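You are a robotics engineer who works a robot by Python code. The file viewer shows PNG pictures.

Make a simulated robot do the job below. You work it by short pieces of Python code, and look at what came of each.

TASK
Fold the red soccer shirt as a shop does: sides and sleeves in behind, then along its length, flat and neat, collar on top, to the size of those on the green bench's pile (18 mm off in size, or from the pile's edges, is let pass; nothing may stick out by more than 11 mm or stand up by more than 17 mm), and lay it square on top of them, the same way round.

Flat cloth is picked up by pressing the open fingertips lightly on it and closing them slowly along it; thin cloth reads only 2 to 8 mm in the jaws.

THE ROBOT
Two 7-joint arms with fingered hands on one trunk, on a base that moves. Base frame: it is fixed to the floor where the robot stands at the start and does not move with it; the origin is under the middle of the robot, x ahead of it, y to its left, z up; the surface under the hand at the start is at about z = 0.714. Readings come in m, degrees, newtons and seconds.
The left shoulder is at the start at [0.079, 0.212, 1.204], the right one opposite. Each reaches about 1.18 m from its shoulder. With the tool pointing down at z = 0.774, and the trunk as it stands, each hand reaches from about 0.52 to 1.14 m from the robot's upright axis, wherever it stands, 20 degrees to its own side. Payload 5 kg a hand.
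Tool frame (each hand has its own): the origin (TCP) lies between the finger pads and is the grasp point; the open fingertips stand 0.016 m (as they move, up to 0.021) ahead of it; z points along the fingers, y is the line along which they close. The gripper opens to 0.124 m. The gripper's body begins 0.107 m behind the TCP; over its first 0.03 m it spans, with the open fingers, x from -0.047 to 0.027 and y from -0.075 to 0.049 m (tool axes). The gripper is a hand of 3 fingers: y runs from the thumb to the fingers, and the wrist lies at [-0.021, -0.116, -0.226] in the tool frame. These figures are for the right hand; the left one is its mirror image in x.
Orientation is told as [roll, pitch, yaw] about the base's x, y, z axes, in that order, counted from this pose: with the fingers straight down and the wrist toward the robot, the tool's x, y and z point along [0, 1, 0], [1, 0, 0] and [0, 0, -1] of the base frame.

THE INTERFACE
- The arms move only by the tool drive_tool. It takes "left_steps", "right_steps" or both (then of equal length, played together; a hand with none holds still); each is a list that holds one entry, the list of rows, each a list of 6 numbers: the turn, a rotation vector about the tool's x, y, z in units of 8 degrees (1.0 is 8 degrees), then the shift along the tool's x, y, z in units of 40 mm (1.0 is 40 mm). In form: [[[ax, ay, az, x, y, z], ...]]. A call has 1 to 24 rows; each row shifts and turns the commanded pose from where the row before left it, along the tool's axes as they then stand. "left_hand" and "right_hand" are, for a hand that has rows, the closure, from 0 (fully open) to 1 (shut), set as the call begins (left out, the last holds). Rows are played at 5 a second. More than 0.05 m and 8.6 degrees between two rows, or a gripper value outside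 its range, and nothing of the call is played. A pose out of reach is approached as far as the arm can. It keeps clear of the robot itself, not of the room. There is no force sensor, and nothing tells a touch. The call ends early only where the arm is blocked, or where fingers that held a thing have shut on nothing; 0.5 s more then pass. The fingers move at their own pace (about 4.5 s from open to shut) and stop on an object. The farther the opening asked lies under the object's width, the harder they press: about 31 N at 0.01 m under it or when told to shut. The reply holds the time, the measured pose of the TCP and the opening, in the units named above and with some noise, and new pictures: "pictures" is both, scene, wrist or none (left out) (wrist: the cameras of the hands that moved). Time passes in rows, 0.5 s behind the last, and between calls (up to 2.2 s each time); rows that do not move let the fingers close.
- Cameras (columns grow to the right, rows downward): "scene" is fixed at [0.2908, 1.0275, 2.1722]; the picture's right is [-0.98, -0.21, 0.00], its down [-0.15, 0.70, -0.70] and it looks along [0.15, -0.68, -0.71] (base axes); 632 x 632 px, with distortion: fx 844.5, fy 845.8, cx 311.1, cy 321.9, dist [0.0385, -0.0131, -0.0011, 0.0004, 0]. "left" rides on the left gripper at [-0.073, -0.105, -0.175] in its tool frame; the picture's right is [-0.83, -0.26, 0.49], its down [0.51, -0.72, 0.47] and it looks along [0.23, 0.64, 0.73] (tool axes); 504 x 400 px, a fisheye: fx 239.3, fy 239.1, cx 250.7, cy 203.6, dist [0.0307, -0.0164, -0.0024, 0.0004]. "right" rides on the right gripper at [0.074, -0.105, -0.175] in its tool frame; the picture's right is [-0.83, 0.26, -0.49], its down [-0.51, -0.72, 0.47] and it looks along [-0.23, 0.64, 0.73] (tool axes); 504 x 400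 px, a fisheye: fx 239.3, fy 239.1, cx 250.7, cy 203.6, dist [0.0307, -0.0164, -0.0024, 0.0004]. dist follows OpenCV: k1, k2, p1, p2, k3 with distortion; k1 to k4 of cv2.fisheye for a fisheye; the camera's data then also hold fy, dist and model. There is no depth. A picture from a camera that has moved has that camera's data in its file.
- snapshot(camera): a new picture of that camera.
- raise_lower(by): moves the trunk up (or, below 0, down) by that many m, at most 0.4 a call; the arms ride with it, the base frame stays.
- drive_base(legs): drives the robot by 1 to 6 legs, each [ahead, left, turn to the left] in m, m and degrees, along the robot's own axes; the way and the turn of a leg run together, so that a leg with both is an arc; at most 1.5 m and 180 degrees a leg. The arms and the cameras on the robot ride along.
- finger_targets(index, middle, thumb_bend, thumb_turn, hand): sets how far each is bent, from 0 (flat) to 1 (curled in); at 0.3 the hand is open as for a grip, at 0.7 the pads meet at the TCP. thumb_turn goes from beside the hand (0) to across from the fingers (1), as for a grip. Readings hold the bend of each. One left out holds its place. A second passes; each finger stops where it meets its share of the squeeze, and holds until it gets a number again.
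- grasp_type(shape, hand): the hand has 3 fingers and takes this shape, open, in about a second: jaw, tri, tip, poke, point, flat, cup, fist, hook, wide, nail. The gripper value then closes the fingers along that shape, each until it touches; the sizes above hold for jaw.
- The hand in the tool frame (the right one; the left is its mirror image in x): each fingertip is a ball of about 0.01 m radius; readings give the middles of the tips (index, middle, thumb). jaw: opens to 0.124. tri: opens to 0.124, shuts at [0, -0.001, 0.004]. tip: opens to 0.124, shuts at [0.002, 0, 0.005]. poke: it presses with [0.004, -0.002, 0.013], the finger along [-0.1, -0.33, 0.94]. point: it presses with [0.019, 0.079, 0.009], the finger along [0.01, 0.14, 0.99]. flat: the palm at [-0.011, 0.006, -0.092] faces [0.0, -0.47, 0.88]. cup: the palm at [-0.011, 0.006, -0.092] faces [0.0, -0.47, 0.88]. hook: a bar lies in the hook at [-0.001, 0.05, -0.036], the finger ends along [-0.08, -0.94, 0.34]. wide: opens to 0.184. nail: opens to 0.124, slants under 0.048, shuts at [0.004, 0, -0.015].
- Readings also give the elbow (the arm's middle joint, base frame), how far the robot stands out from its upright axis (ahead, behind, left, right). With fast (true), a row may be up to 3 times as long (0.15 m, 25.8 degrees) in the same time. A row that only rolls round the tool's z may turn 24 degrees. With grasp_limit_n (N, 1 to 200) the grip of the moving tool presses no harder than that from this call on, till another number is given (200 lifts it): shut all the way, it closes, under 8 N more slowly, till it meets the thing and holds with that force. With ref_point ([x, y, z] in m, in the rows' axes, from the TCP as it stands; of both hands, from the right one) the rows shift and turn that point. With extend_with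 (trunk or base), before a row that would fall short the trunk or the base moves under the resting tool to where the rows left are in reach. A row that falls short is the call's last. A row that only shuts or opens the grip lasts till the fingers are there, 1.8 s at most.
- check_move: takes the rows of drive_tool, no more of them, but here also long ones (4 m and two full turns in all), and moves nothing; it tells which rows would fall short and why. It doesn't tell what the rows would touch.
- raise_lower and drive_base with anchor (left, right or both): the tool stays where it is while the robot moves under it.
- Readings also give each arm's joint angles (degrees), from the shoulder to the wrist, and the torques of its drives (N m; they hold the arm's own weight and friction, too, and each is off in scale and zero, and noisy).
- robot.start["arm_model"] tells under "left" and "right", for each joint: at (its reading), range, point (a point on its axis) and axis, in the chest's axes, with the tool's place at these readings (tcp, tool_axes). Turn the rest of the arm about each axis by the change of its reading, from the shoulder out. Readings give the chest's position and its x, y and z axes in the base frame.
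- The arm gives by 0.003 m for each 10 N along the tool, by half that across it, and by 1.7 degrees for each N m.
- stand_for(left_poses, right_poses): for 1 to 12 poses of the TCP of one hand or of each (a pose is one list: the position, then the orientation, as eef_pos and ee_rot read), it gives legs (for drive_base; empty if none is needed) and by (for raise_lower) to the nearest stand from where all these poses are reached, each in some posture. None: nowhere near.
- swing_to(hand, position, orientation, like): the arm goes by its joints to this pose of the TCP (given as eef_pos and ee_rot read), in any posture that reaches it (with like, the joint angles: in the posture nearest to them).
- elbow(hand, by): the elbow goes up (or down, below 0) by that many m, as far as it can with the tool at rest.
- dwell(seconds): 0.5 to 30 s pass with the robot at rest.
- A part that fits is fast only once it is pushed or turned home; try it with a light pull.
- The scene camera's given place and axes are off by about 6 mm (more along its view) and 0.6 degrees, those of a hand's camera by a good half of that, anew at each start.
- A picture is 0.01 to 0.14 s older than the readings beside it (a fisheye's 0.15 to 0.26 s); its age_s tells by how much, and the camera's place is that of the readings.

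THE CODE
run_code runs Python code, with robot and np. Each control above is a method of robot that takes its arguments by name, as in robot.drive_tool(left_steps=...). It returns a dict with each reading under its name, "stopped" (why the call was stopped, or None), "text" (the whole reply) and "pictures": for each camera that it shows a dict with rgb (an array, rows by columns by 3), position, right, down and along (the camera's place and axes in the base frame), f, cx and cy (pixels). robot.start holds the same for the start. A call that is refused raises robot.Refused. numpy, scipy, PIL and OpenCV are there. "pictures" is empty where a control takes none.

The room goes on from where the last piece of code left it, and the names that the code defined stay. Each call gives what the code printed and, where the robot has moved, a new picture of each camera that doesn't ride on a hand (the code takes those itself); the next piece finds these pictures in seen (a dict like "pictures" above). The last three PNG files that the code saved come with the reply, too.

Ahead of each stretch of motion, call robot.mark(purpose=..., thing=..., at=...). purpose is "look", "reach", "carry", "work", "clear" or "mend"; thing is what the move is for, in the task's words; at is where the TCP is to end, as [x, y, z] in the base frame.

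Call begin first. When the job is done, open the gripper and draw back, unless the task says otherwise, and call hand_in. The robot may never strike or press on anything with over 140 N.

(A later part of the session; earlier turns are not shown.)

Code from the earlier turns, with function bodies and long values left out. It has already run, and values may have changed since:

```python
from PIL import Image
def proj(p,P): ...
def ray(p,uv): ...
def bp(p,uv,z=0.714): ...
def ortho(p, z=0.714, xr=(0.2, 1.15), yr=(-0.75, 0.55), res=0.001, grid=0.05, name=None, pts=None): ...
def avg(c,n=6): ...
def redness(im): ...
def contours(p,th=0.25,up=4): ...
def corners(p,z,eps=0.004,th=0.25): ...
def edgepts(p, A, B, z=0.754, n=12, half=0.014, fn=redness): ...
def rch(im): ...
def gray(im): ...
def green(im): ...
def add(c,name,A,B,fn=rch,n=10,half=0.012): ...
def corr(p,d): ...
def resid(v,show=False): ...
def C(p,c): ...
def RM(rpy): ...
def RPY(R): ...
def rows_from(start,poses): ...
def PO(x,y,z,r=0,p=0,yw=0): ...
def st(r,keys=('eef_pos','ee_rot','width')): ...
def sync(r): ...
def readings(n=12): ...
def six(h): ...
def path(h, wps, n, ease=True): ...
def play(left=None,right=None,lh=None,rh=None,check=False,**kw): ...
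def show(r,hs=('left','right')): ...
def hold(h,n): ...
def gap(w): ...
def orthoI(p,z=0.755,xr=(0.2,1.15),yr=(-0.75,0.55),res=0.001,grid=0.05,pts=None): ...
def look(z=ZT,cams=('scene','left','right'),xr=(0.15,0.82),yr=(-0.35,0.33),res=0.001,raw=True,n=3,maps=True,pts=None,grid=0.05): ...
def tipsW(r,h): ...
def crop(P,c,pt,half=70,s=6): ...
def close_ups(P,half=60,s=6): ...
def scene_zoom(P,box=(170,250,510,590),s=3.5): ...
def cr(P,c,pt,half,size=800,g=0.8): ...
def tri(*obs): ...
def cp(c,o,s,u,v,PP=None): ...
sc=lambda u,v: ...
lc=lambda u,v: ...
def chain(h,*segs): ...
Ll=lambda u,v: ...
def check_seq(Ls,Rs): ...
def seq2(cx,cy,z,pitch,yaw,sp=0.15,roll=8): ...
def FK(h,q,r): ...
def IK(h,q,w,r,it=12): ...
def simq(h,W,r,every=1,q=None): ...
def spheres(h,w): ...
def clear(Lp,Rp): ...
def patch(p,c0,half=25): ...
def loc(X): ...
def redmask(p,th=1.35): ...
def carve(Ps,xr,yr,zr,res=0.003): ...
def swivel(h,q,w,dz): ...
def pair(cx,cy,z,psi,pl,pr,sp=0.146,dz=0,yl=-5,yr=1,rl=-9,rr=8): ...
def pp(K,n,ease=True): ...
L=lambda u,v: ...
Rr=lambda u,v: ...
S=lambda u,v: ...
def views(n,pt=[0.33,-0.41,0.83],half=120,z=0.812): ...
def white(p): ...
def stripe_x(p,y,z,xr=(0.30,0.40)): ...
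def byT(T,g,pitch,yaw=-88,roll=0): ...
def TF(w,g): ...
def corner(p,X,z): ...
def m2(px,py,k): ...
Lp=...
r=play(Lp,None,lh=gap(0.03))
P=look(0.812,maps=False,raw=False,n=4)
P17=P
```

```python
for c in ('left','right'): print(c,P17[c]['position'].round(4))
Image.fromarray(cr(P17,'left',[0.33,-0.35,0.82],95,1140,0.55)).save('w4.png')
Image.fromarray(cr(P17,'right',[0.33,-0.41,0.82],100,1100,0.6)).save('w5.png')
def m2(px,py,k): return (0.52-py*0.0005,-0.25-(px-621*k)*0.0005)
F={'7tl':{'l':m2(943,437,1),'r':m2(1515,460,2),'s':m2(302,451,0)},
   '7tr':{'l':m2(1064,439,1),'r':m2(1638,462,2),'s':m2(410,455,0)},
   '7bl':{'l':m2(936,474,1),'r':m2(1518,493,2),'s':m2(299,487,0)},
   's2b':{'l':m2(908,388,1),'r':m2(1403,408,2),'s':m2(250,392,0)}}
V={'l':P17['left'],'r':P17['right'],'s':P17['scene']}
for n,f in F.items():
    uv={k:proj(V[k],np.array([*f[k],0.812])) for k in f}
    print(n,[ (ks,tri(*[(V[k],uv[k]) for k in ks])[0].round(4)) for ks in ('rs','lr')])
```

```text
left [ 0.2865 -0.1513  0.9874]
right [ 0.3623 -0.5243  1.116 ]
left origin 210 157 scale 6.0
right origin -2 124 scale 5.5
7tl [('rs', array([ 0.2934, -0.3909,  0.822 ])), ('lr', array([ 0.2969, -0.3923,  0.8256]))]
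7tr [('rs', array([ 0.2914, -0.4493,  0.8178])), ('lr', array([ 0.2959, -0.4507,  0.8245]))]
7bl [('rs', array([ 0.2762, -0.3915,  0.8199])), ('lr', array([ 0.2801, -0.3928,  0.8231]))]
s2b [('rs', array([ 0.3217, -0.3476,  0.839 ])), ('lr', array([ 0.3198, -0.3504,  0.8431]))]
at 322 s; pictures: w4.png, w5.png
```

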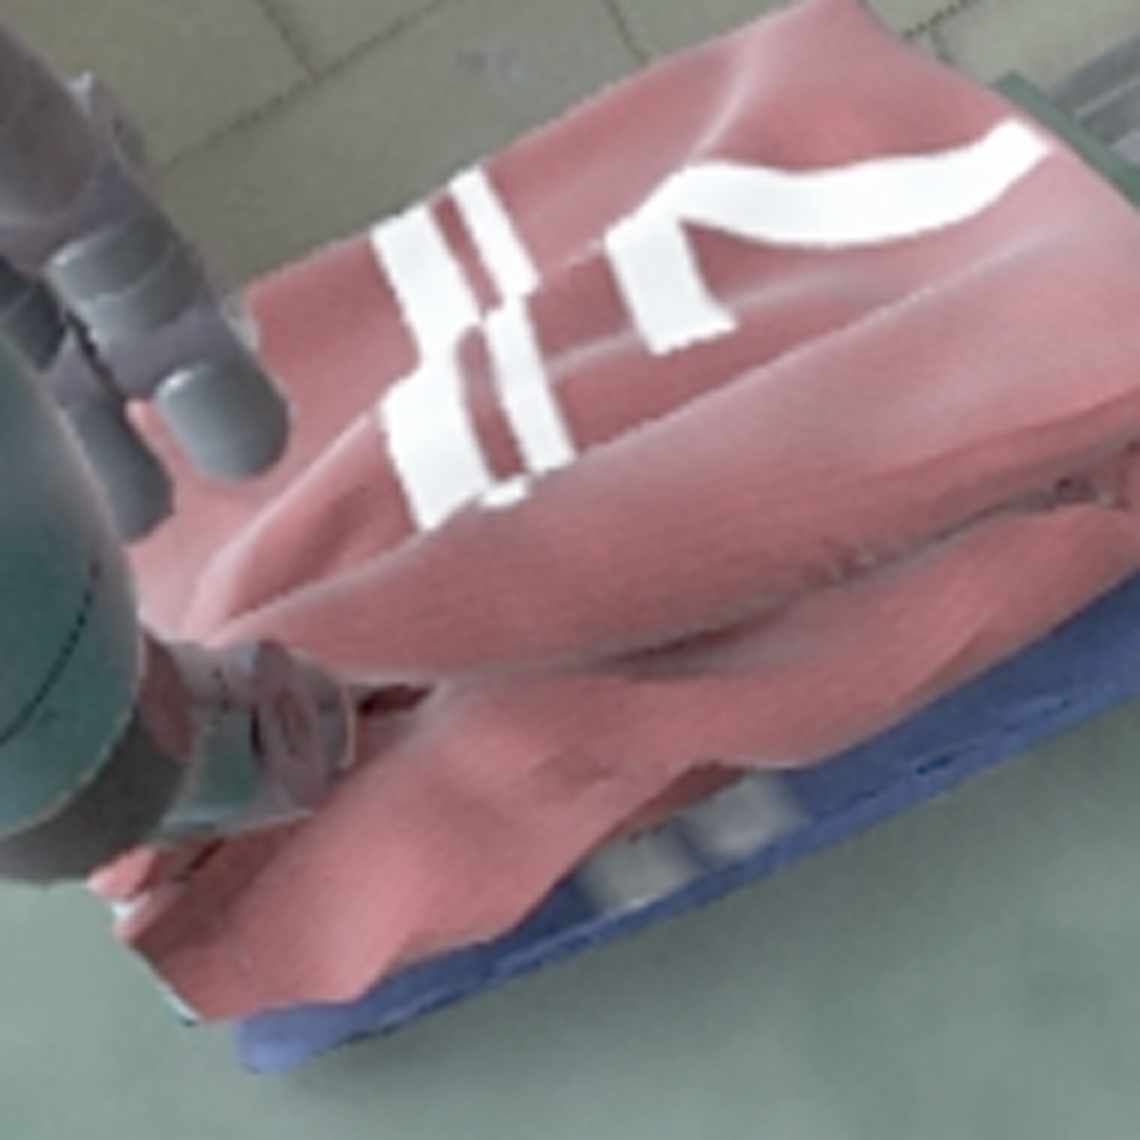

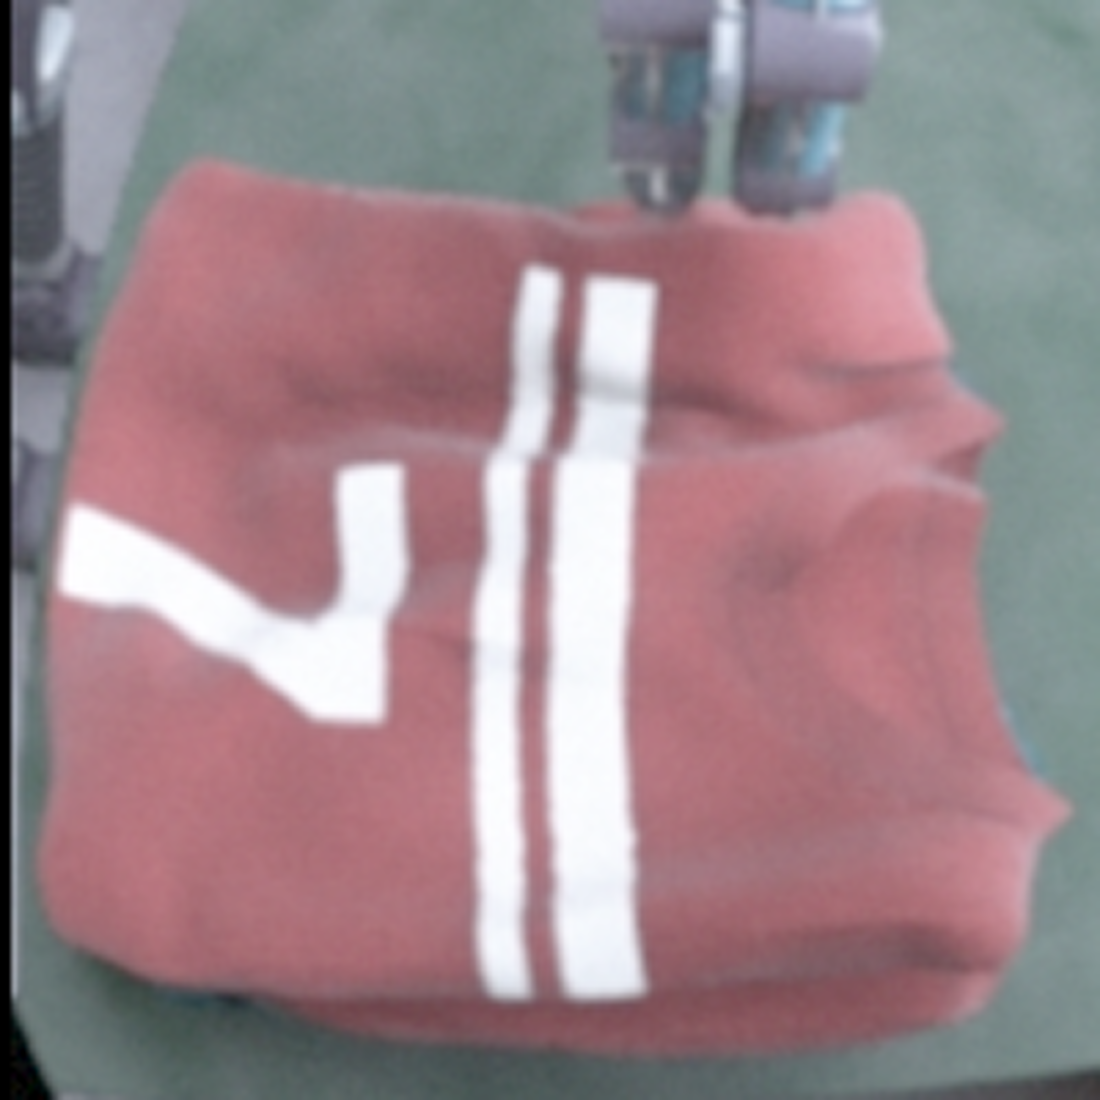

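```python
def two(x,y,z,p,sep=0.14,ro=9,yw=3):
    return [x,y+sep/2,z,-ro,p,-yw],[x,y-sep/2,z,ro,p,yw]
y0=-0.12
K=[two(0.225,-0.405,0.83,-20),two(0.40,-0.405,1.09,0),two(0.24,y0,1.05,0),two(0.48,y0,0.79,20),two(0.35,y0,0.86,0),two(0.225,y0,0.773,-12,0.17,5),two(0.47,y0,1.0,0),two(0.72,y0,0.78,20,0.17,5),two(0.71,y0,0.773,10),two(0.47,y0,1.0,0),two(0.275,y0,0.775,-10),two(0.45,y0,1.04,0),two(0.23,-0.405,1.07,0),two(0.42,-0.405,0.83,25)]
Ls=[k[0] for k in K]; Rs=[k[1] for k in K]
print(clear(Ls,Rs))
pre_L=[[0.27,-0.33,0.91,-5,-20,-35]]; pre_R=[[0.365,-0.475,0.915,0,4,58],[0.26,-0.486,0.915,5.5,-12,16]]
q=simq('left',pre_L+Ls,r); q=simq('right',pre_R+Rs,r)
print(r['chest position'],[k for k in r.keys() if 'stand' in k or 'out' in k])
print([l for l in r['text'].split('\n')][:30])
```

```text
[np.float64(0.022), np.float64(0.016), np.float64(0.016), np.float64(0.008), np.float64(0.016), np.float64(0.024), np.float64(0.016), np.float64(0.013), np.float64(0.012), np.float64(0.016), np.float64(0.019), np.float64(0.016), np.float64(0.016), np.float64(0.007)]
left [  0.27  -0.33   0.91  -5.   -20.   -35.  ] q [ 47.   3. -67. 114.  -4. -73.  42.] e 0.0 elb [0.06 0.2  0.89] wr [ 0.14 -0.19  1.08]
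left [  0.225  -0.335   0.83   -9.    -20.     -3.   ] q [ 32.  -5. -72. 105. -39. -83.  66.] e 0.0 elb [-0.06  0.14  0.85] wr [ 0.04 -0.27  1.  ]
left [ 0.4   -0.335  1.09  -9.     0.    -3.   ] q [  59.  -23.  -41.   96.  -11. -108.   43.] e 0.021 elb [0.12 0.   0.99] wr [ 0.3  -0.26  1.3 ]
left [ 0.24 -0.05  1.05 -9.    0.   -3.  ] q [  37.   -7.  -33.  143.  -10. -115.   26.] e 0.04 elb [-0.01  0.14  0.87] wr [0.13 0.01 1.27]
left [ 0.48 -0.05  0.79 -9.   20.   -3.  ] q [ 44.  -7. -17.  88.   3. -94.  21.] e 0.0 elb [0.05 0.14 0.9 ] wr [0.45 0.01 1.04]
left [ 0.35 -0.05  0.86 -9.    0.   -3.  ] q [ 25.  -2. -26. 121.  -7. -90.  24.] e 0.0 elb [-0.1   0.18  0.84] wr [0.24 0.01 1.08]
left [  0.225  -0.035   0.773  -5.    -12.     -3.   ] q [  3.   7. -34. 128. -25. -65.  32.] e 0.0 elb [-0.29  0.25  0.85] wr [0.07 0.01 0.97]
left [ 0.47 -0.05  1.   -9.    0.   -3.  ] q [  46.   -9.  -19.  111.   -3. -102.   19.] e 0.0 elb [0.07 0.13 0.91] wr [0.36 0.01 1.22]
left [ 0.72  -0.035  0.78  -5.    20.    -3.   ] q [ 87. -12. -10.  10.   5. -60.  13.] e 0.012 elb [0.27 0.11 1.16] wr [0.68 0.01 1.03]
left [ 0.71  -0.05   0.773 -9.    10.    -3.   ] q [ -66.  -23. -147.    2. -164. -115.  172.] e 1.759 elb [-0.61  0.01  1.31] wr [-1.02 -0.15  1.26]
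left [ 0.47 -0.05  1.   -9.    0.   -3.  ] q [ -66.  -23. -147.    2. -164. -115.  172.] e 1.459 elb [-0.61  0.01  1.31] wr [-1.02 -0.15  1.26]
left [  0.275  -0.05    0.775  -9.    -10.     -3.   ] q [ -66.  -23. -147.    2. -164. -115.  172.] e 1.371 elb [-0.61  0.01  1.31] wr [-1.02 -0.15  1.26]
left [ 0.45 -0.05  1.04 -9.    0.   -3.  ] q [ -66.  -23. -147.    2. -164. -115.  172.] e 1.428 elb [-0.61  0.01  1.31] wr [-1.02 -0.15  1.26]
left [ 0.23  -0.335  1.07  -9.     0.    -3.   ] q [ -66.  -23. -147.    2. -164. -115.  172.] e 1.191 elb [-0.61  0.01  1.31] wr [-1.02 -0.15  1.26]
left [ 0.42  -0.335  0.83  -9.    25.    -3.   ] q [ -66.  -23. -147.    2. -164. -115.  172.] e 1.456 elb [-0.61  0.01  1.31] wr [-1.02 -0.15  1.26]
right [ 0.365 -0.475  0.915  0.     4.    58.   ] q [ 29.  61.  -5. 101.  86. -77. -47.] e 0.0 elb [-0.1  -0.63  1.09] wr [ 0.33 -0.57  1.15]
right [  0.26   -0.486   0.915   5.5   -12.     16.   ] q [-12.  47.  33. 122.  72. -56. -14.] e 0.0 elb [-0.32 -0.57  1.03] wr [ 0.12 -0.57  1.11]
right [  0.225  -0.475   0.83    9.    -20.      3.   ] q [-16.  30.  31. 122.  64. -43. -16.] e 0.0 elb [-0.39 -0.47  0.97] wr [ 0.04 -0.54  1.  ]
right [ 0.4   -0.475  1.09   9.     0.     3.   ] q [ 32.  65.   6. 113.  69. -79.  20.] e 0.0 elb [-0.1  -0.65  1.12] wr [ 0.29 -0.54  1.31]
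right [ 0.24 -0.19  1.05  9.    0.    3.  ] q [ 37.  53. -17. 144.  46. -96.  57.] e 0.047 elb [-0.06 -0.59  1.04] wr [ 0.17 -0.27  1.26]
right [ 0.48 -0.19  0.79  9.   20.    3.  ] q [ 51.  33. -36.  93.  42. -82.  33.] e 0.0 elb [ 0.06 -0.46  0.98] wr [ 0.45 -0.25  1.04]
right [ 0.35 -0.19  0.86  9.    0.    3.  ] q [ 31.  46. -29. 127.  29. -73.  47.] e 0.0 elb [-0.08 -0.55  0.98] wr [ 0.24 -0.25  1.08]
right [  0.225  -0.205   0.773   5.    -12.      3.   ] q [  2.  49. -26. 134.  -5. -54.  57.] e 0.0 elb [-0.25 -0.56  0.99] wr [ 0.07 -0.25  0.97]
right [ 0.47 -0.19  1.    9.    0.    3.  ] q [ 54.  41. -29. 117.  40. -86.  41.] e 0.0 elb [ 0.06 -0.51  1.02] wr [ 0.36 -0.25  1.22]
right [ 0.72  -0.205  0.78   5.    20.     3.   ] q [ 82.  10. -40.  25.  43. -65.   5.] e 0.0 elb [ 0.26 -0.27  1.12] wr [ 0.69 -0.25  1.03]
right [ 0.71  -0.19   0.773  9.    10.     3.   ] q [ 72.  17. -38.  48.  42. -60.  14.] e 0.0 elb [ 0.2  -0.33  1.05] wr [ 0.64 -0.25  1.01]
right [ 0.47 -0.19  1.    9.    0.    3.  ] q [ 54.  41. -30. 117.  41. -85.  42.] e 0.0 elb [ 0.06 -0.51  1.02] wr [ 0.36 -0.25  1.22]
right [  0.275  -0.19    0.775   9.    -10.      3.   ] q [ 11.  49. -29. 129.   5. -54.  55.] e 0.0 elb [-0.2  -0.56  0.98] wr [ 0.13 -0.25  0.97]
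right [ 0.45 -0.19  1.04  9.    0.    3.  ] q [ 57.  43. -29. 121.  43. -89.  44.] e 0.0 elb [ 0.06 -0.52  1.04] wr [ 0.34 -0.25  1.26]
right [ 0.23  -0.475  1.07   9.     0.     3.   ] q [ -9.  57.  46. 132.  73. -80.  18.] e 0.0 elb [-0.27 -0.63  1.09] wr [ 0.12 -0.54  1.29]
right [ 0.42  -0.475  0.83   9.    25.     3.   ] q [ 47.  57. -29.  88.  66. -78.  15.] e 0.0 elb [-0.03 -0.6   1.08] wr [ 0.41 -0.53  1.08]
[-0.1965, 0.0002, 1.3189] ["left joints allow a turn about the tool's z of", 'stands out']
['clock: 322.3', 'left_eef_pos: [0.3621, -0.3225, 0.8774]', 'left_ee_rot: [-0.1, -26.1, -88.1]', 'left_width: 0.0282', 'left_shape: jaw', 'left_bend: [0.61, 0.6, 0.62, 1.0]', 'left_fingertips: [[-0.0071, 0.0235, 0.0043], [0.0163, 0.0251, 0.0038], [0.0004, -0.0251, 0.0043]]', 'left_joint angles: [72.4, 13.6, -76.6, 89.5, 82.5, -33.6, -32.4]', 'left_joint torques: [28.52, -4.15, 18.38, 8.16, 0.41, 1.66, 0.39]', 'left_elbow: [0.2051, 0.29, 1.0321]', 'right_eef_pos: [0.4712, -0.4848, 0.935]', 'right_ee_rot: [0.0, 4.0, 58.0]', 'right_width: 0.0365', 'right_shape: jaw', 'right_bend: [0.58, 0.59, 0.58, 1.0]', 'right_fingertips: [[0.0083, 0.0277, 0.0051], [-0.0162, 0.0267, 0.0051], [0.0001, -0.0289, 0.0044]]', 'right_joint angles: [50.6, 52.7, -15.5, 84.1, 81.4, -84.4, -51.2]', 'right_joint torques: [28.49, 26.72, 15.11, 8.6, 0.77, 0.78, 0.1]', 'right_elbow: [0.004, -0.586, 1.0741]', "left joints allow a turn about the tool's z of: [160.0, -150.0]", 'trunk travel left (down, up): [-0.499, 0.065]', 'robot x, y, heading: [-0.2317, 0.0032, -0.1]', 'stands out: [0.77, 0.26, 0.37, 0.7]', 'chest position: [-0.1965, 0.0002, 1.3189]', 'chest axes: [[0.9417, -0.0021, -0.3366], [0.0023, 1.0, 0.0], [0.3366, -0.0008, 0.9417]]']
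at 322 s; pictures: none, as the robot has not moved
```

```python
for h in ('left','right'):
    x,Rx,pts,axs=FK(h,r[h+'_joint angles'],r); print(h,pts.round(3)[[0,1,3,5]], np.linalg.norm(pts[3]-pts[1]).round(3),np.linalg.norm(pts[5]-pts[3]).round(3))
for y0,xl,pl in ((-0.03,0.23,10),(-0.03,0.25,0),(-0.08,0.24,10)):
    K=[two(0.225,-0.405,0.83,-20),two(0.36,-0.405,0.96,-20),two(0.43,-0.40,1.09,-15),two(0.36,-0.2,1.08,-8),two(xl,y0,1.04,pl),two(xl+0.07,y0,0.93,pl),two(xl+0.26,y0,0.79,20)]
    Ls=[k[0] for k in K]; Rs=[k[1] for k in K]
    print(y0,xl,pl); check_seq([six('left'),pre_L[0]]+Ls,pre_R+Rs)
```

```text
left [[-0.177  0.128  1.312]
 [-0.177  0.212  1.312]
 [ 0.205  0.29   1.032]
 [ 0.377 -0.119  1.029]] 0.48 0.443
right [[-0.178 -0.128  1.312]
 [-0.178 -0.212  1.312]
 [ 0.004 -0.587  1.075]
 [ 0.436 -0.582  1.169]] 0.48 0.443
-0.03 0.23 10
['right hand would fall short: row 7 (row 7: joint 4 at its end (1 is at the shoulder); short by 0.056 m and 5.0 degrees; the last pose is in reach with the trunk moved by -0.05 m; with extend_with the robot looks for a place from which the rows are in reach)']
-0.03 0.25 0
['left hand would fall short: row 7 (row 7: joint 4 at its end (1 is at the shoulder); short by 0.029 m and 1.0 degrees; another posture of the arm reaches the last pose; with extend_with the robot looks for a place from which the rows are in reach)', 'right hand would fall short: row 7 (row 7: joint 4 at its end (1 is at the shoulder); short by 0.088 m and 3.0 degrees; the last pose is in reach with the trunk moved by -0.05 m; with extend_with the robot looks for a place from which the rows are in reach)']
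-0.08 0.24 10
['right hand would fall short: row 7 (row 7: joint 4 at its end (1 is at the shoulder); short by 0.021 m and 2.0 degrees; the last pose is in reach with the trunk moved by -0.05 m; with extend_with the robot looks for a place from which the rows are in reach)']
at 322 s; pictures: scene
```

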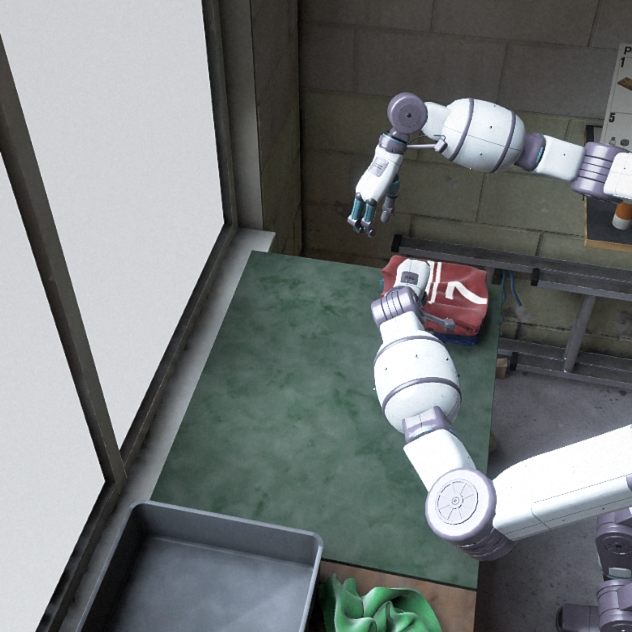

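```python
GL=byT([0.181,-0.336,0.809],0.066,-18,-3,-9); GR=byT([0.181,-0.474,0.809],0.066,-18,3,9)
print(GL.round(4),TF(GL,0.066)); print(GR.round(4),TF(GR,0.066))
up=np.array([0,0,1,0,0,0.])
Lp=path('left',[[0.31,-0.318,0.895,-3,-22,-58],[0.235,-0.332,0.885,-8,-19,-14],GL+0.025*up+[-0.002,0,0,0,0,0],GL],22)
Rp=path('right',[[0.365,-0.478,0.92,1,2,50],[0.26,-0.484,0.9,6.5,-13,16],GR+0.025*up+[-0.002,0,0,0,0,0],GR],22)
print(min(clear(Lp,Rp)),clear(Lp,Rp)[-1])
q=simq('left',Lp,r,5); q2=simq('right',Rp,r,3)
play(Lp,Rp,check=True)
y0=-0.04
K=[two(0.30,-0.405,0.97,-20),two(0.42,-0.40,1.10,-18),two(0.39,-0.22,1.10,-8),two(0.31,y0,1.06,5),two(0.305,y0,1.02,8),two(0.40,y0,0.9,15),two(0.57,y0,0.79,20)]
check_seq(list(Lp[3::6])+[Lp[-1]]+[k[0] for k in K],list(Rp[3::6])+[Rp[-1]]+[k[1] for k in K])
```

```text
[  0.2211  -0.3375   0.8262  -9.     -18.      -3.    ] (array([ 0.181, -0.336,  0.809]), array([ 0.2636, -0.3375,  0.8343]))
[  0.2211  -0.4725   0.8262   9.     -18.       3.    ] (array([ 0.181, -0.474,  0.809]), array([ 0.263 , -0.4666,  0.8352]))
0.016 0.016
left [  0.358  -0.321   0.877  -0.216 -25.639 -85.725] q [ 72.  14. -77.  91.  77. -33. -26.] e 0.0 elb [0.2  0.29 1.03] wr [ 0.37 -0.12  1.03]
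left [  0.327  -0.318   0.892  -1.966 -23.086 -67.958] q [ 62.  13. -70. 104.  38. -44.  11.] e 0.0 elb [0.15 0.29 0.97] wr [ 0.28 -0.13  1.05]
left [  0.284  -0.32    0.894  -4.705 -20.861 -42.992] q [ 47.   6. -65. 112.   4. -64.  34.] e 0.0 elb [0.06 0.23 0.9 ] wr [ 0.17 -0.16  1.06]
left [  0.241  -0.33    0.887  -7.589 -19.306 -18.026] q [ 36.  -3. -67. 113. -24. -79.  50.] e 0.0 elb [-0.03  0.15  0.86] wr [ 0.08 -0.23  1.06]
left [  0.22   -0.337   0.839  -9.    -18.     -3.   ] q [ 30.  -7. -69. 106. -39. -84.  63.] e 0.0 elb [-0.08  0.12  0.85] wr [ 0.04 -0.27  1.01]
left [  0.221  -0.337   0.826  -9.    -18.     -3.   ] q [ 30.  -6. -69. 105. -39. -82.  64.] e 0.0 elb [-0.08  0.12  0.85] wr [ 0.05 -0.27  1.  ]
right [ 0.46  -0.484  0.934  0.016  3.979 57.696] q [ 48.  54. -15.  86.  82. -84. -50.] e 0.0 elb [-0.01 -0.59  1.07] wr [ 0.42 -0.58  1.17]
right [ 0.418 -0.481  0.928  0.268  3.499 55.454] q [ 40.  57. -10.  93.  84. -80. -46.] e 0.0 elb [-0.05 -0.61  1.08] wr [ 0.38 -0.58  1.16]
right [ 0.37  -0.478  0.921  0.917  2.174 50.623] q [ 27.  61.  -2. 101.  85. -74. -40.] e 0.0 elb [-0.11 -0.63  1.08] wr [ 0.32 -0.58  1.15]
right [ 0.327 -0.48   0.915  2.294 -1.506 41.269] q [ 10.  60.  11. 108.  84. -67. -33.] e 0.0 elb [-0.18 -0.63  1.08] wr [ 0.26 -0.58  1.14]
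right [ 0.29  -0.483  0.909  4.586 -8.081 27.129] q [ -3.  52.  26. 116.  78. -62. -23.] e 0.0 elb [-0.26 -0.6   1.04] wr [ 0.18 -0.58  1.11]
right [  0.254  -0.483   0.897   6.846 -13.757  14.105] q [-11.  41.  33. 122.  71. -56. -16.] e 0.0 elb [-0.33 -0.54  1.  ] wr [ 0.11 -0.57  1.08]
right [  0.22   -0.473   0.859   8.923 -17.856   3.386] q [-15.  30.  34. 125.  62. -50. -13.] e 0.0 elb [-0.39 -0.47  0.96] wr [ 0.05 -0.54  1.03]
right [  0.221  -0.473   0.826   9.    -18.      3.   ] q [-15.  29.  32. 123.  62. -47. -16.] e 0.0 elb [-0.39 -0.46  0.96] wr [ 0.05 -0.54  1.  ]
left_steps max step 0.014 5.1
right_steps max step 0.019 5.3
['every row is in reach']
['every row is in reach']
at 322 s; pictures: scene
```

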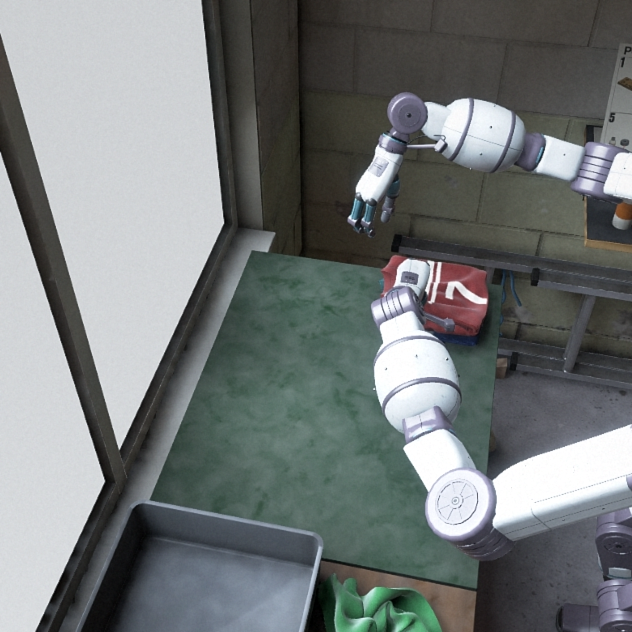

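View /workdir/runs/start0/room.png

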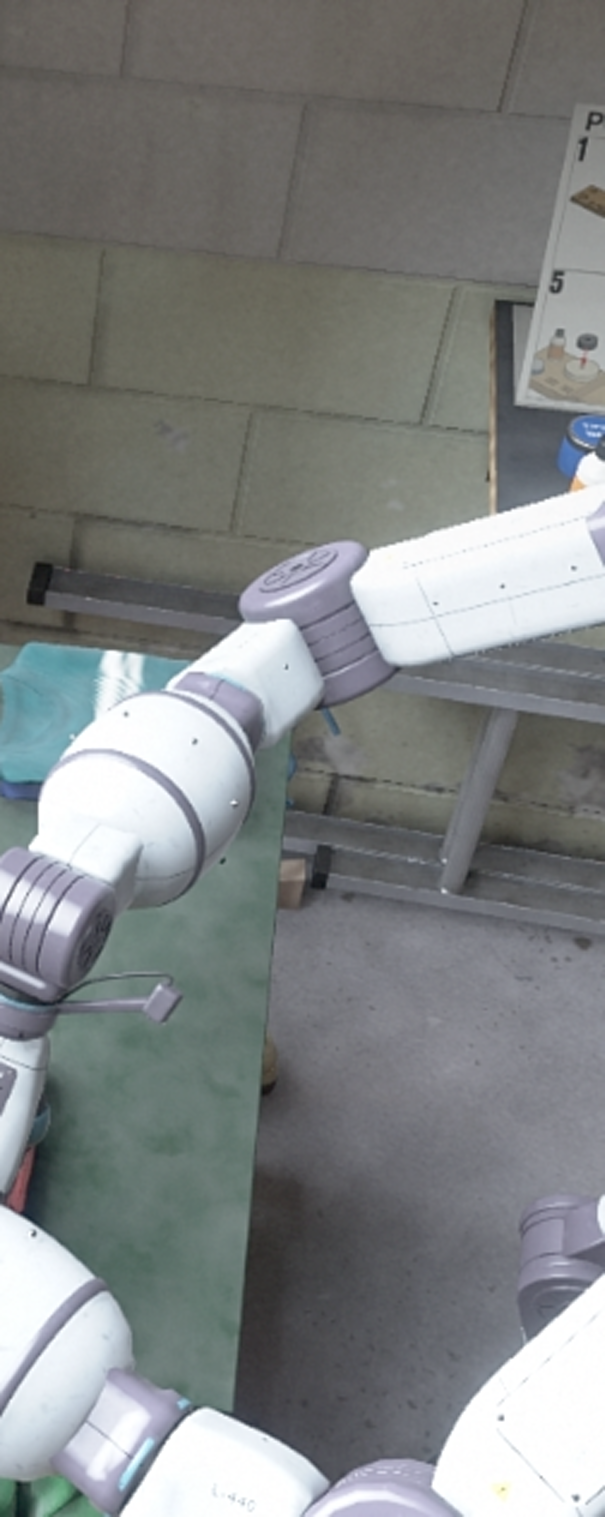

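View /workdir/runs/start0/room0.png

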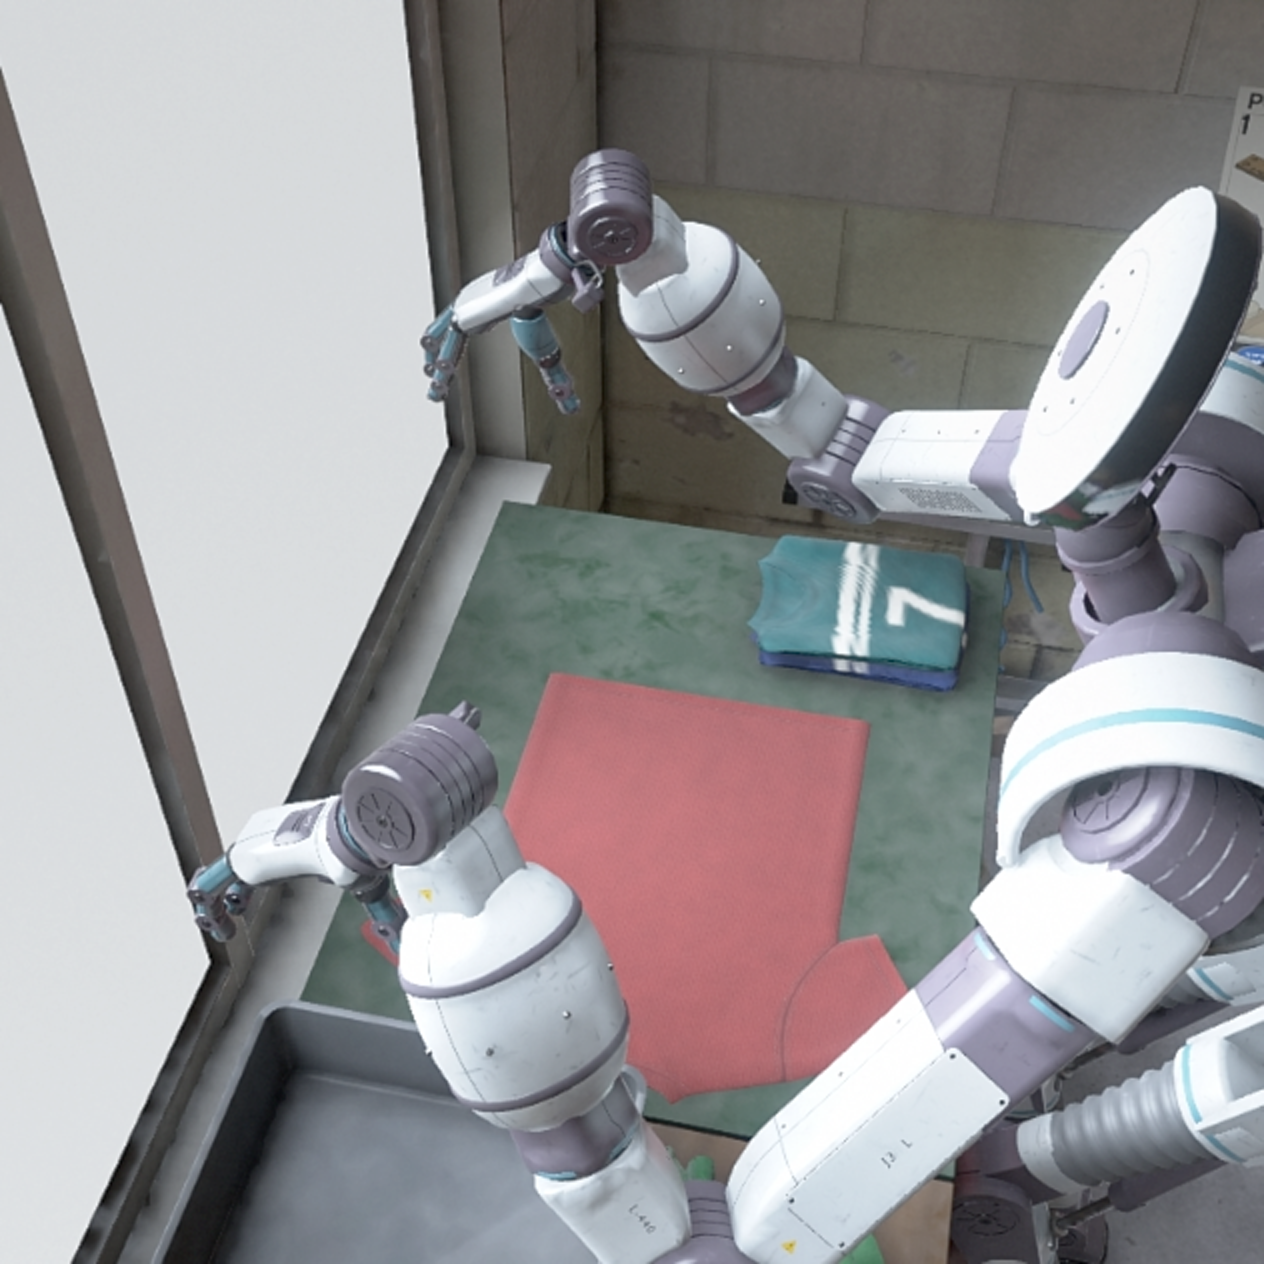

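```python
robot.mark(purpose='mend',thing='red soccer shirt (too wide: take it by the fold to refold it)',at=[0.221,-0.405,0.826])
r=play(Lp,Rp,lh=gap(0.066),rh=gap(0.066)); show(r); print(tipsW(r,'left').round(4),tipsW(r,'right').round(4))
P=look(0.812,maps=False,raw=False,n=3); P18=P
views(109,pt=[0.25,-0.405,0.82],half=120)
```

```text
t 327.1 None
left cmd [ 0.2211 -0.3375  0.8262] [ -9. -18.  -3.] | is [0.2204, -0.3375, 0.8284] [-8.8, -17.9, -3.0] w 0.0643
   tips [[-0.008, 0.0428, 0.0044], [0.0157, 0.0433, 0.0049], [-0.0003, -0.0437, 0.0022]] bend [0.49, 0.49, 0.5, 1.0]
   q [50.0, -2.0, -85.5, 105.1, -23.7, -94.5, 82.6] tau [16.18, -18.66, 10.08, 10.03, -1.25, 0.48, 0.37] elb [0.066, 0.159, 0.902]
right cmd [ 0.2211 -0.4725  0.8262] [  9. -18.   3.] | is [0.2226, -0.4718, 0.8261] [9.1, -18.2, 2.9] w 0.0634
   tips [[0.0091, 0.0417, 0.0048], [-0.0167, 0.0411, 0.0053], [0.0003, -0.0435, 0.0046]] bend [0.49, 0.49, 0.5, 1.0]
   q [-15.4, 29.3, 31.2, 122.7, 61.7, -46.1, -15.4] tau [-1.99, 20.02, 12.13, 12.75, 0.66, 1.5, 0.12] elb [-0.3882, -0.4622, 0.9601]
[[ 0.2616 -0.3482  0.8386]
 [ 0.2645 -0.325   0.8348]
 [ 0.1795 -0.336   0.8129]] [[ 0.2627 -0.46    0.836 ]
 [ 0.2648 -0.4853  0.8315]
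 [ 0.1827 -0.4728  0.8082]]
left origin 189 84 scale 3.6666666666666665
right origin 75 91 scale 3.6666666666666665
scene origin 359 226 scale 7.0
at 327 s; pictures: scene, v109a.png, v109b.png, v109c.png
```

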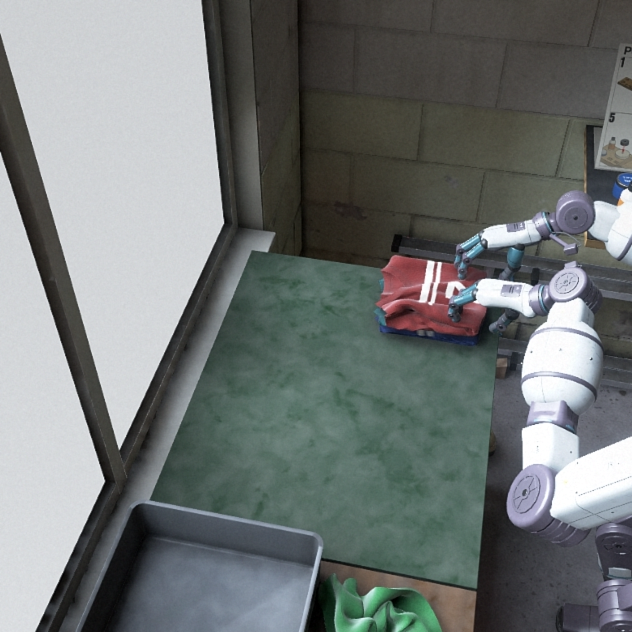

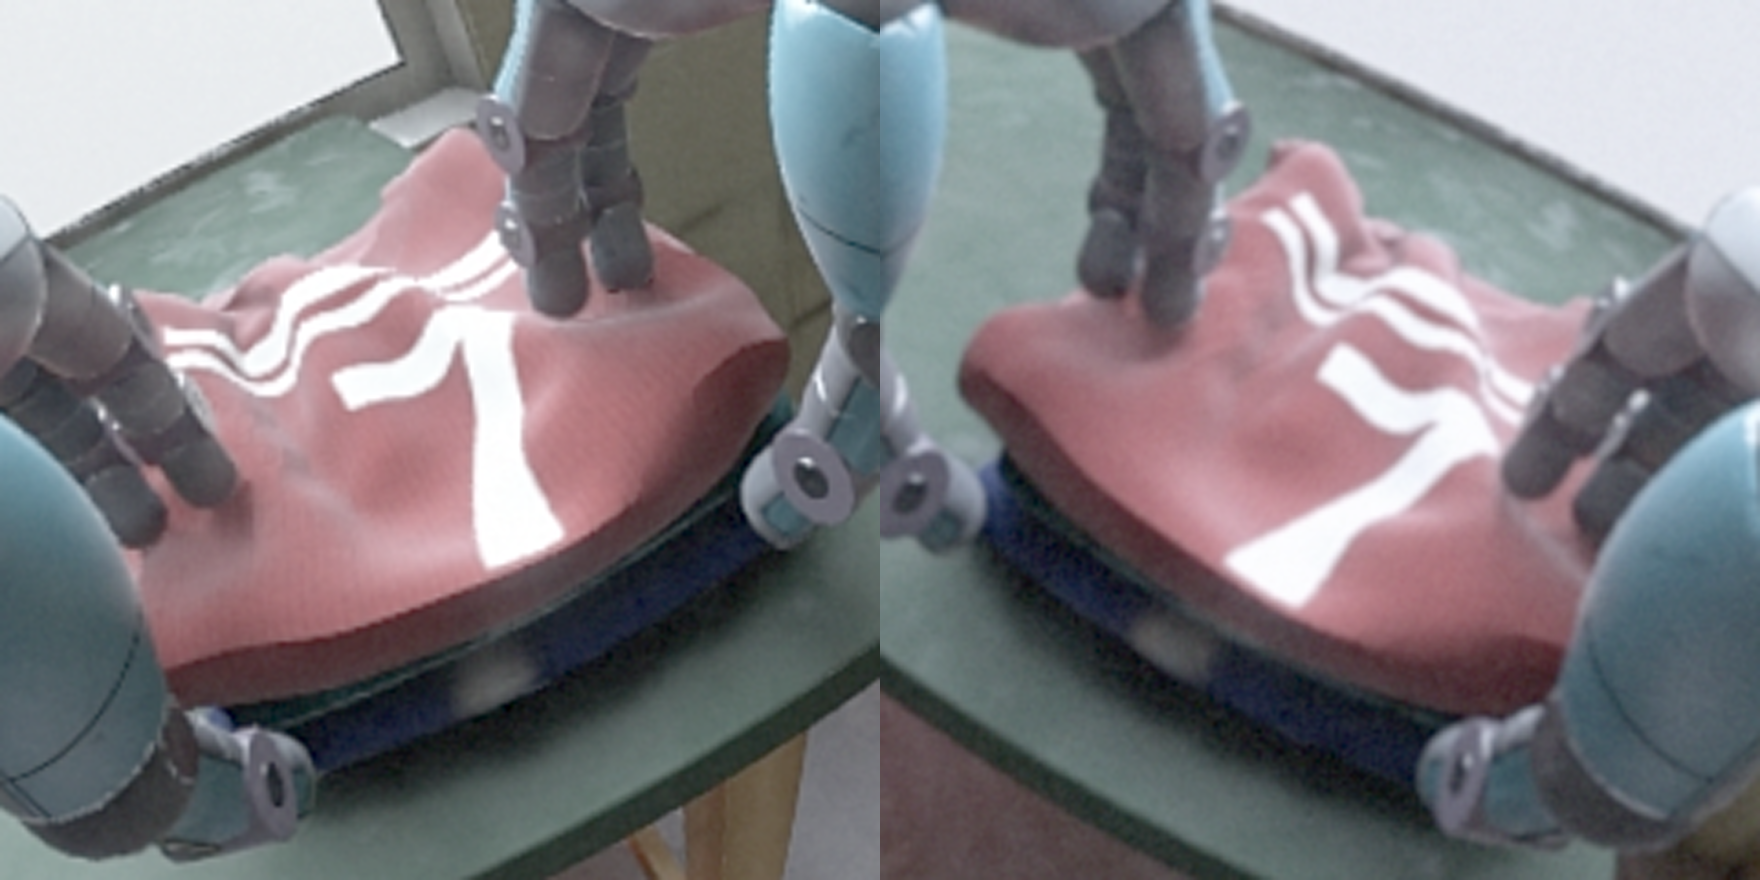

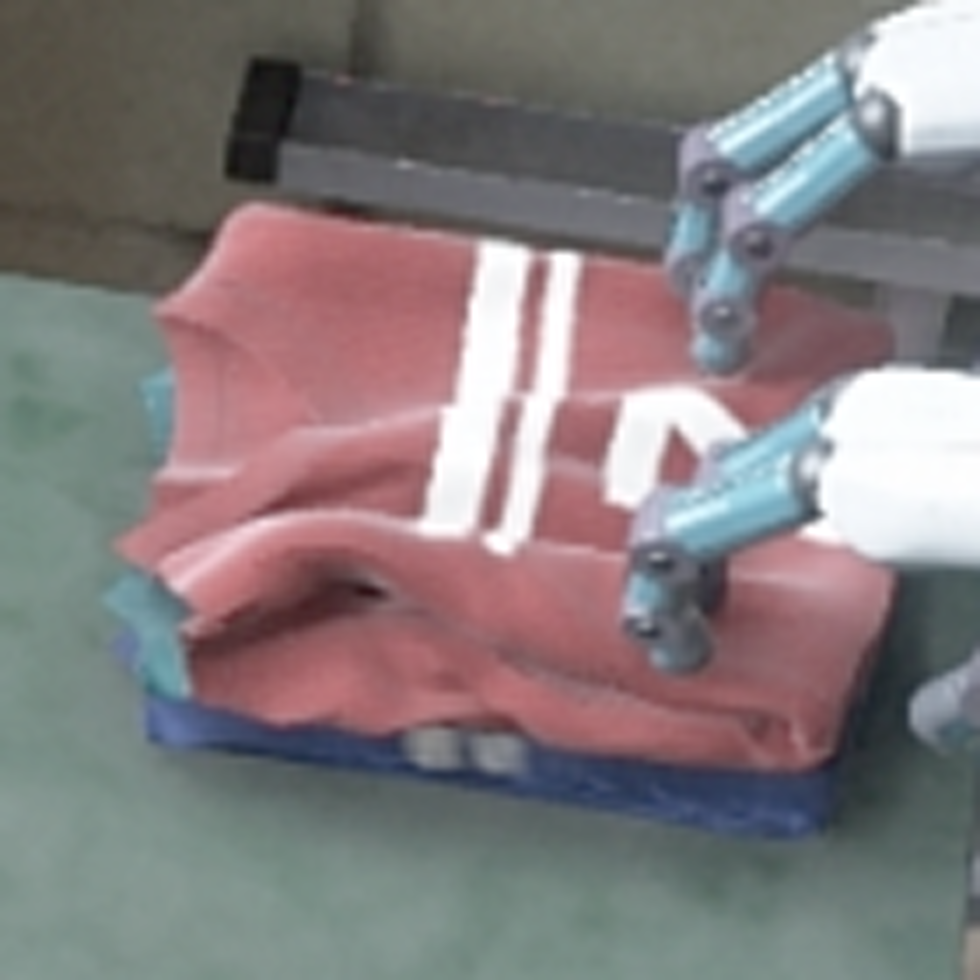

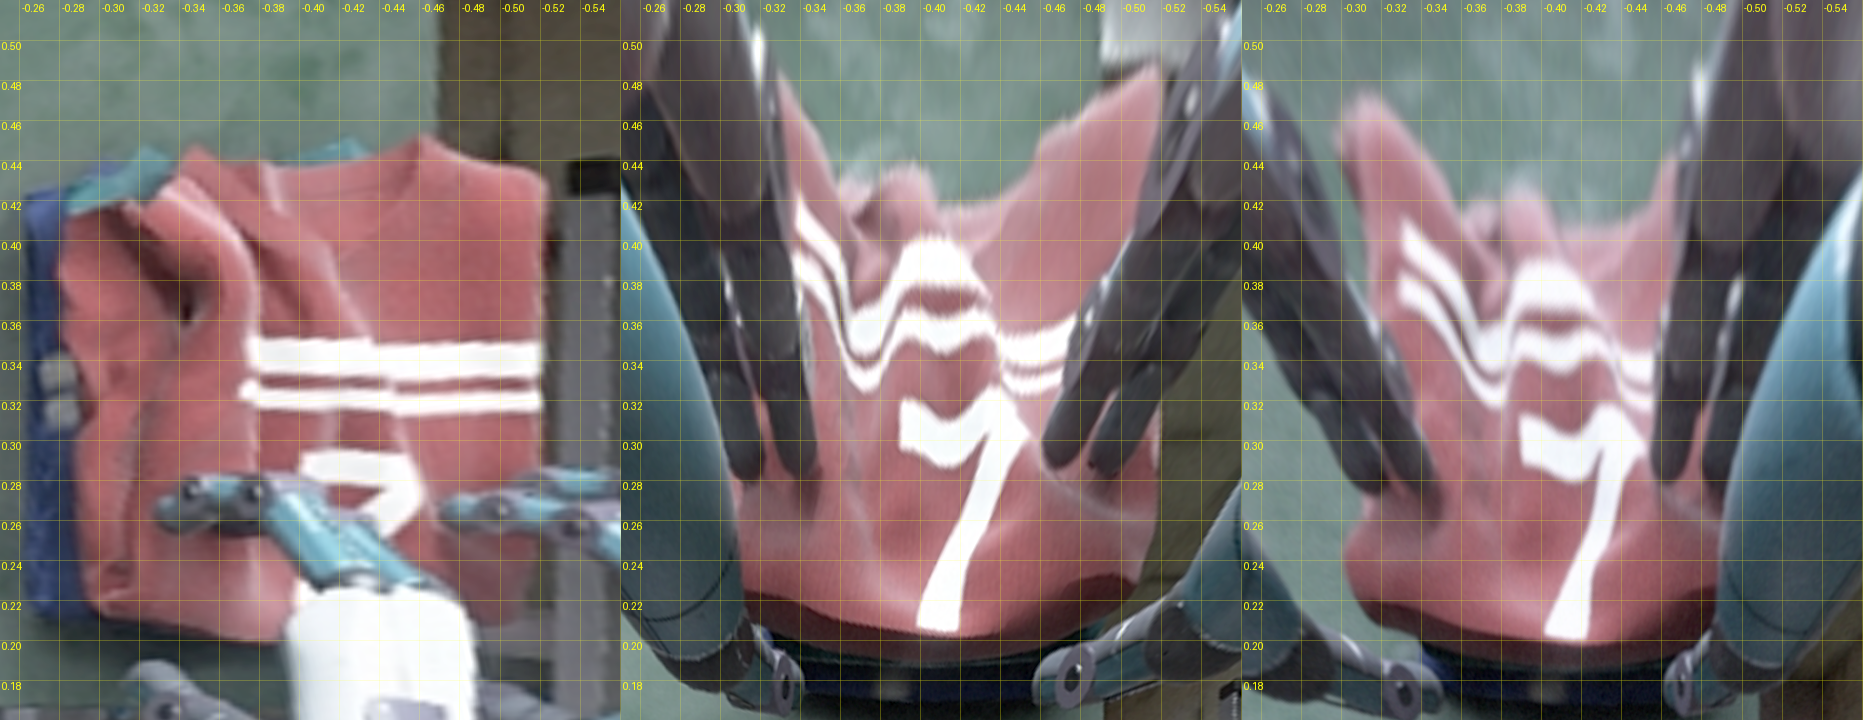

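```python
dl=np.array([0.006,0,-0.004,0,-3,0]); dr=np.array([0.005,0,-0.001,0,-3,0])
Lp=chain('left',([GL+dl],11,False),([GL+dl],2,False),([GL+dl+[0.006,0,0.04,0,0,0]],5))
Rp=chain('right',([GR+dr],11,False),([GR+dr],2,False),([GR+dr+[0.006,0,0.04,0,0,0]],5))
r=play(Lp,Rp,lh=1.0,rh=1.0); show(r)
P=look(0.812,maps=False,raw=False,n=3); P19=P
views(110,pt=[0.25,-0.405,0.84],half=120)
```

```text
t 331.1 None
left cmd [ 0.2331 -0.3375  0.8622] [ -9. -21.  -3.] | is [0.2326, -0.3379, 0.8647] [-9.1, -21.0, -2.9] w 0.0
   tips [[-0.0084, 0.0057, 0.0046], [0.0181, 0.0018, 0.0058], [-0.0009, -0.0166, 0.0045]] bend [0.7, 0.71, 0.67, 1.0]
   q [51.7, -2.6, -84.8, 107.2, -25.1, -96.1, 80.9] tau [17.06, -17.26, 10.13, 10.15, -1.38, 0.66, 0.36] elb [0.0778, 0.1541, 0.9089]
right cmd [ 0.2321 -0.4725  0.8652] [  9. -21.   3.] | is [0.2335, -0.4722, 0.8654] [8.9, -20.7, 3.0] w 0.0
   tips [[0.0088, 0.0084, 0.0059], [-0.0153, 0.0076, 0.0056], [-0.0003, -0.0138, 0.0045]] bend [0.69, 0.7, 0.69, 1.0]
   q [-14.8, 30.4, 33.3, 125.2, 62.5, -46.7, -13.4] tau [-0.88, 19.89, 12.0, 12.37, 0.48, 1.61, 0.1] elb [-0.382, -0.4698, 0.963]
left origin 198 104 scale 3.6666666666666665
right origin 64 112 scale 3.6666666666666665
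scene origin 359 226 scale 7.0
at 332 s; pictures: scene, v110a.png, v110b.png, v110c.png
```

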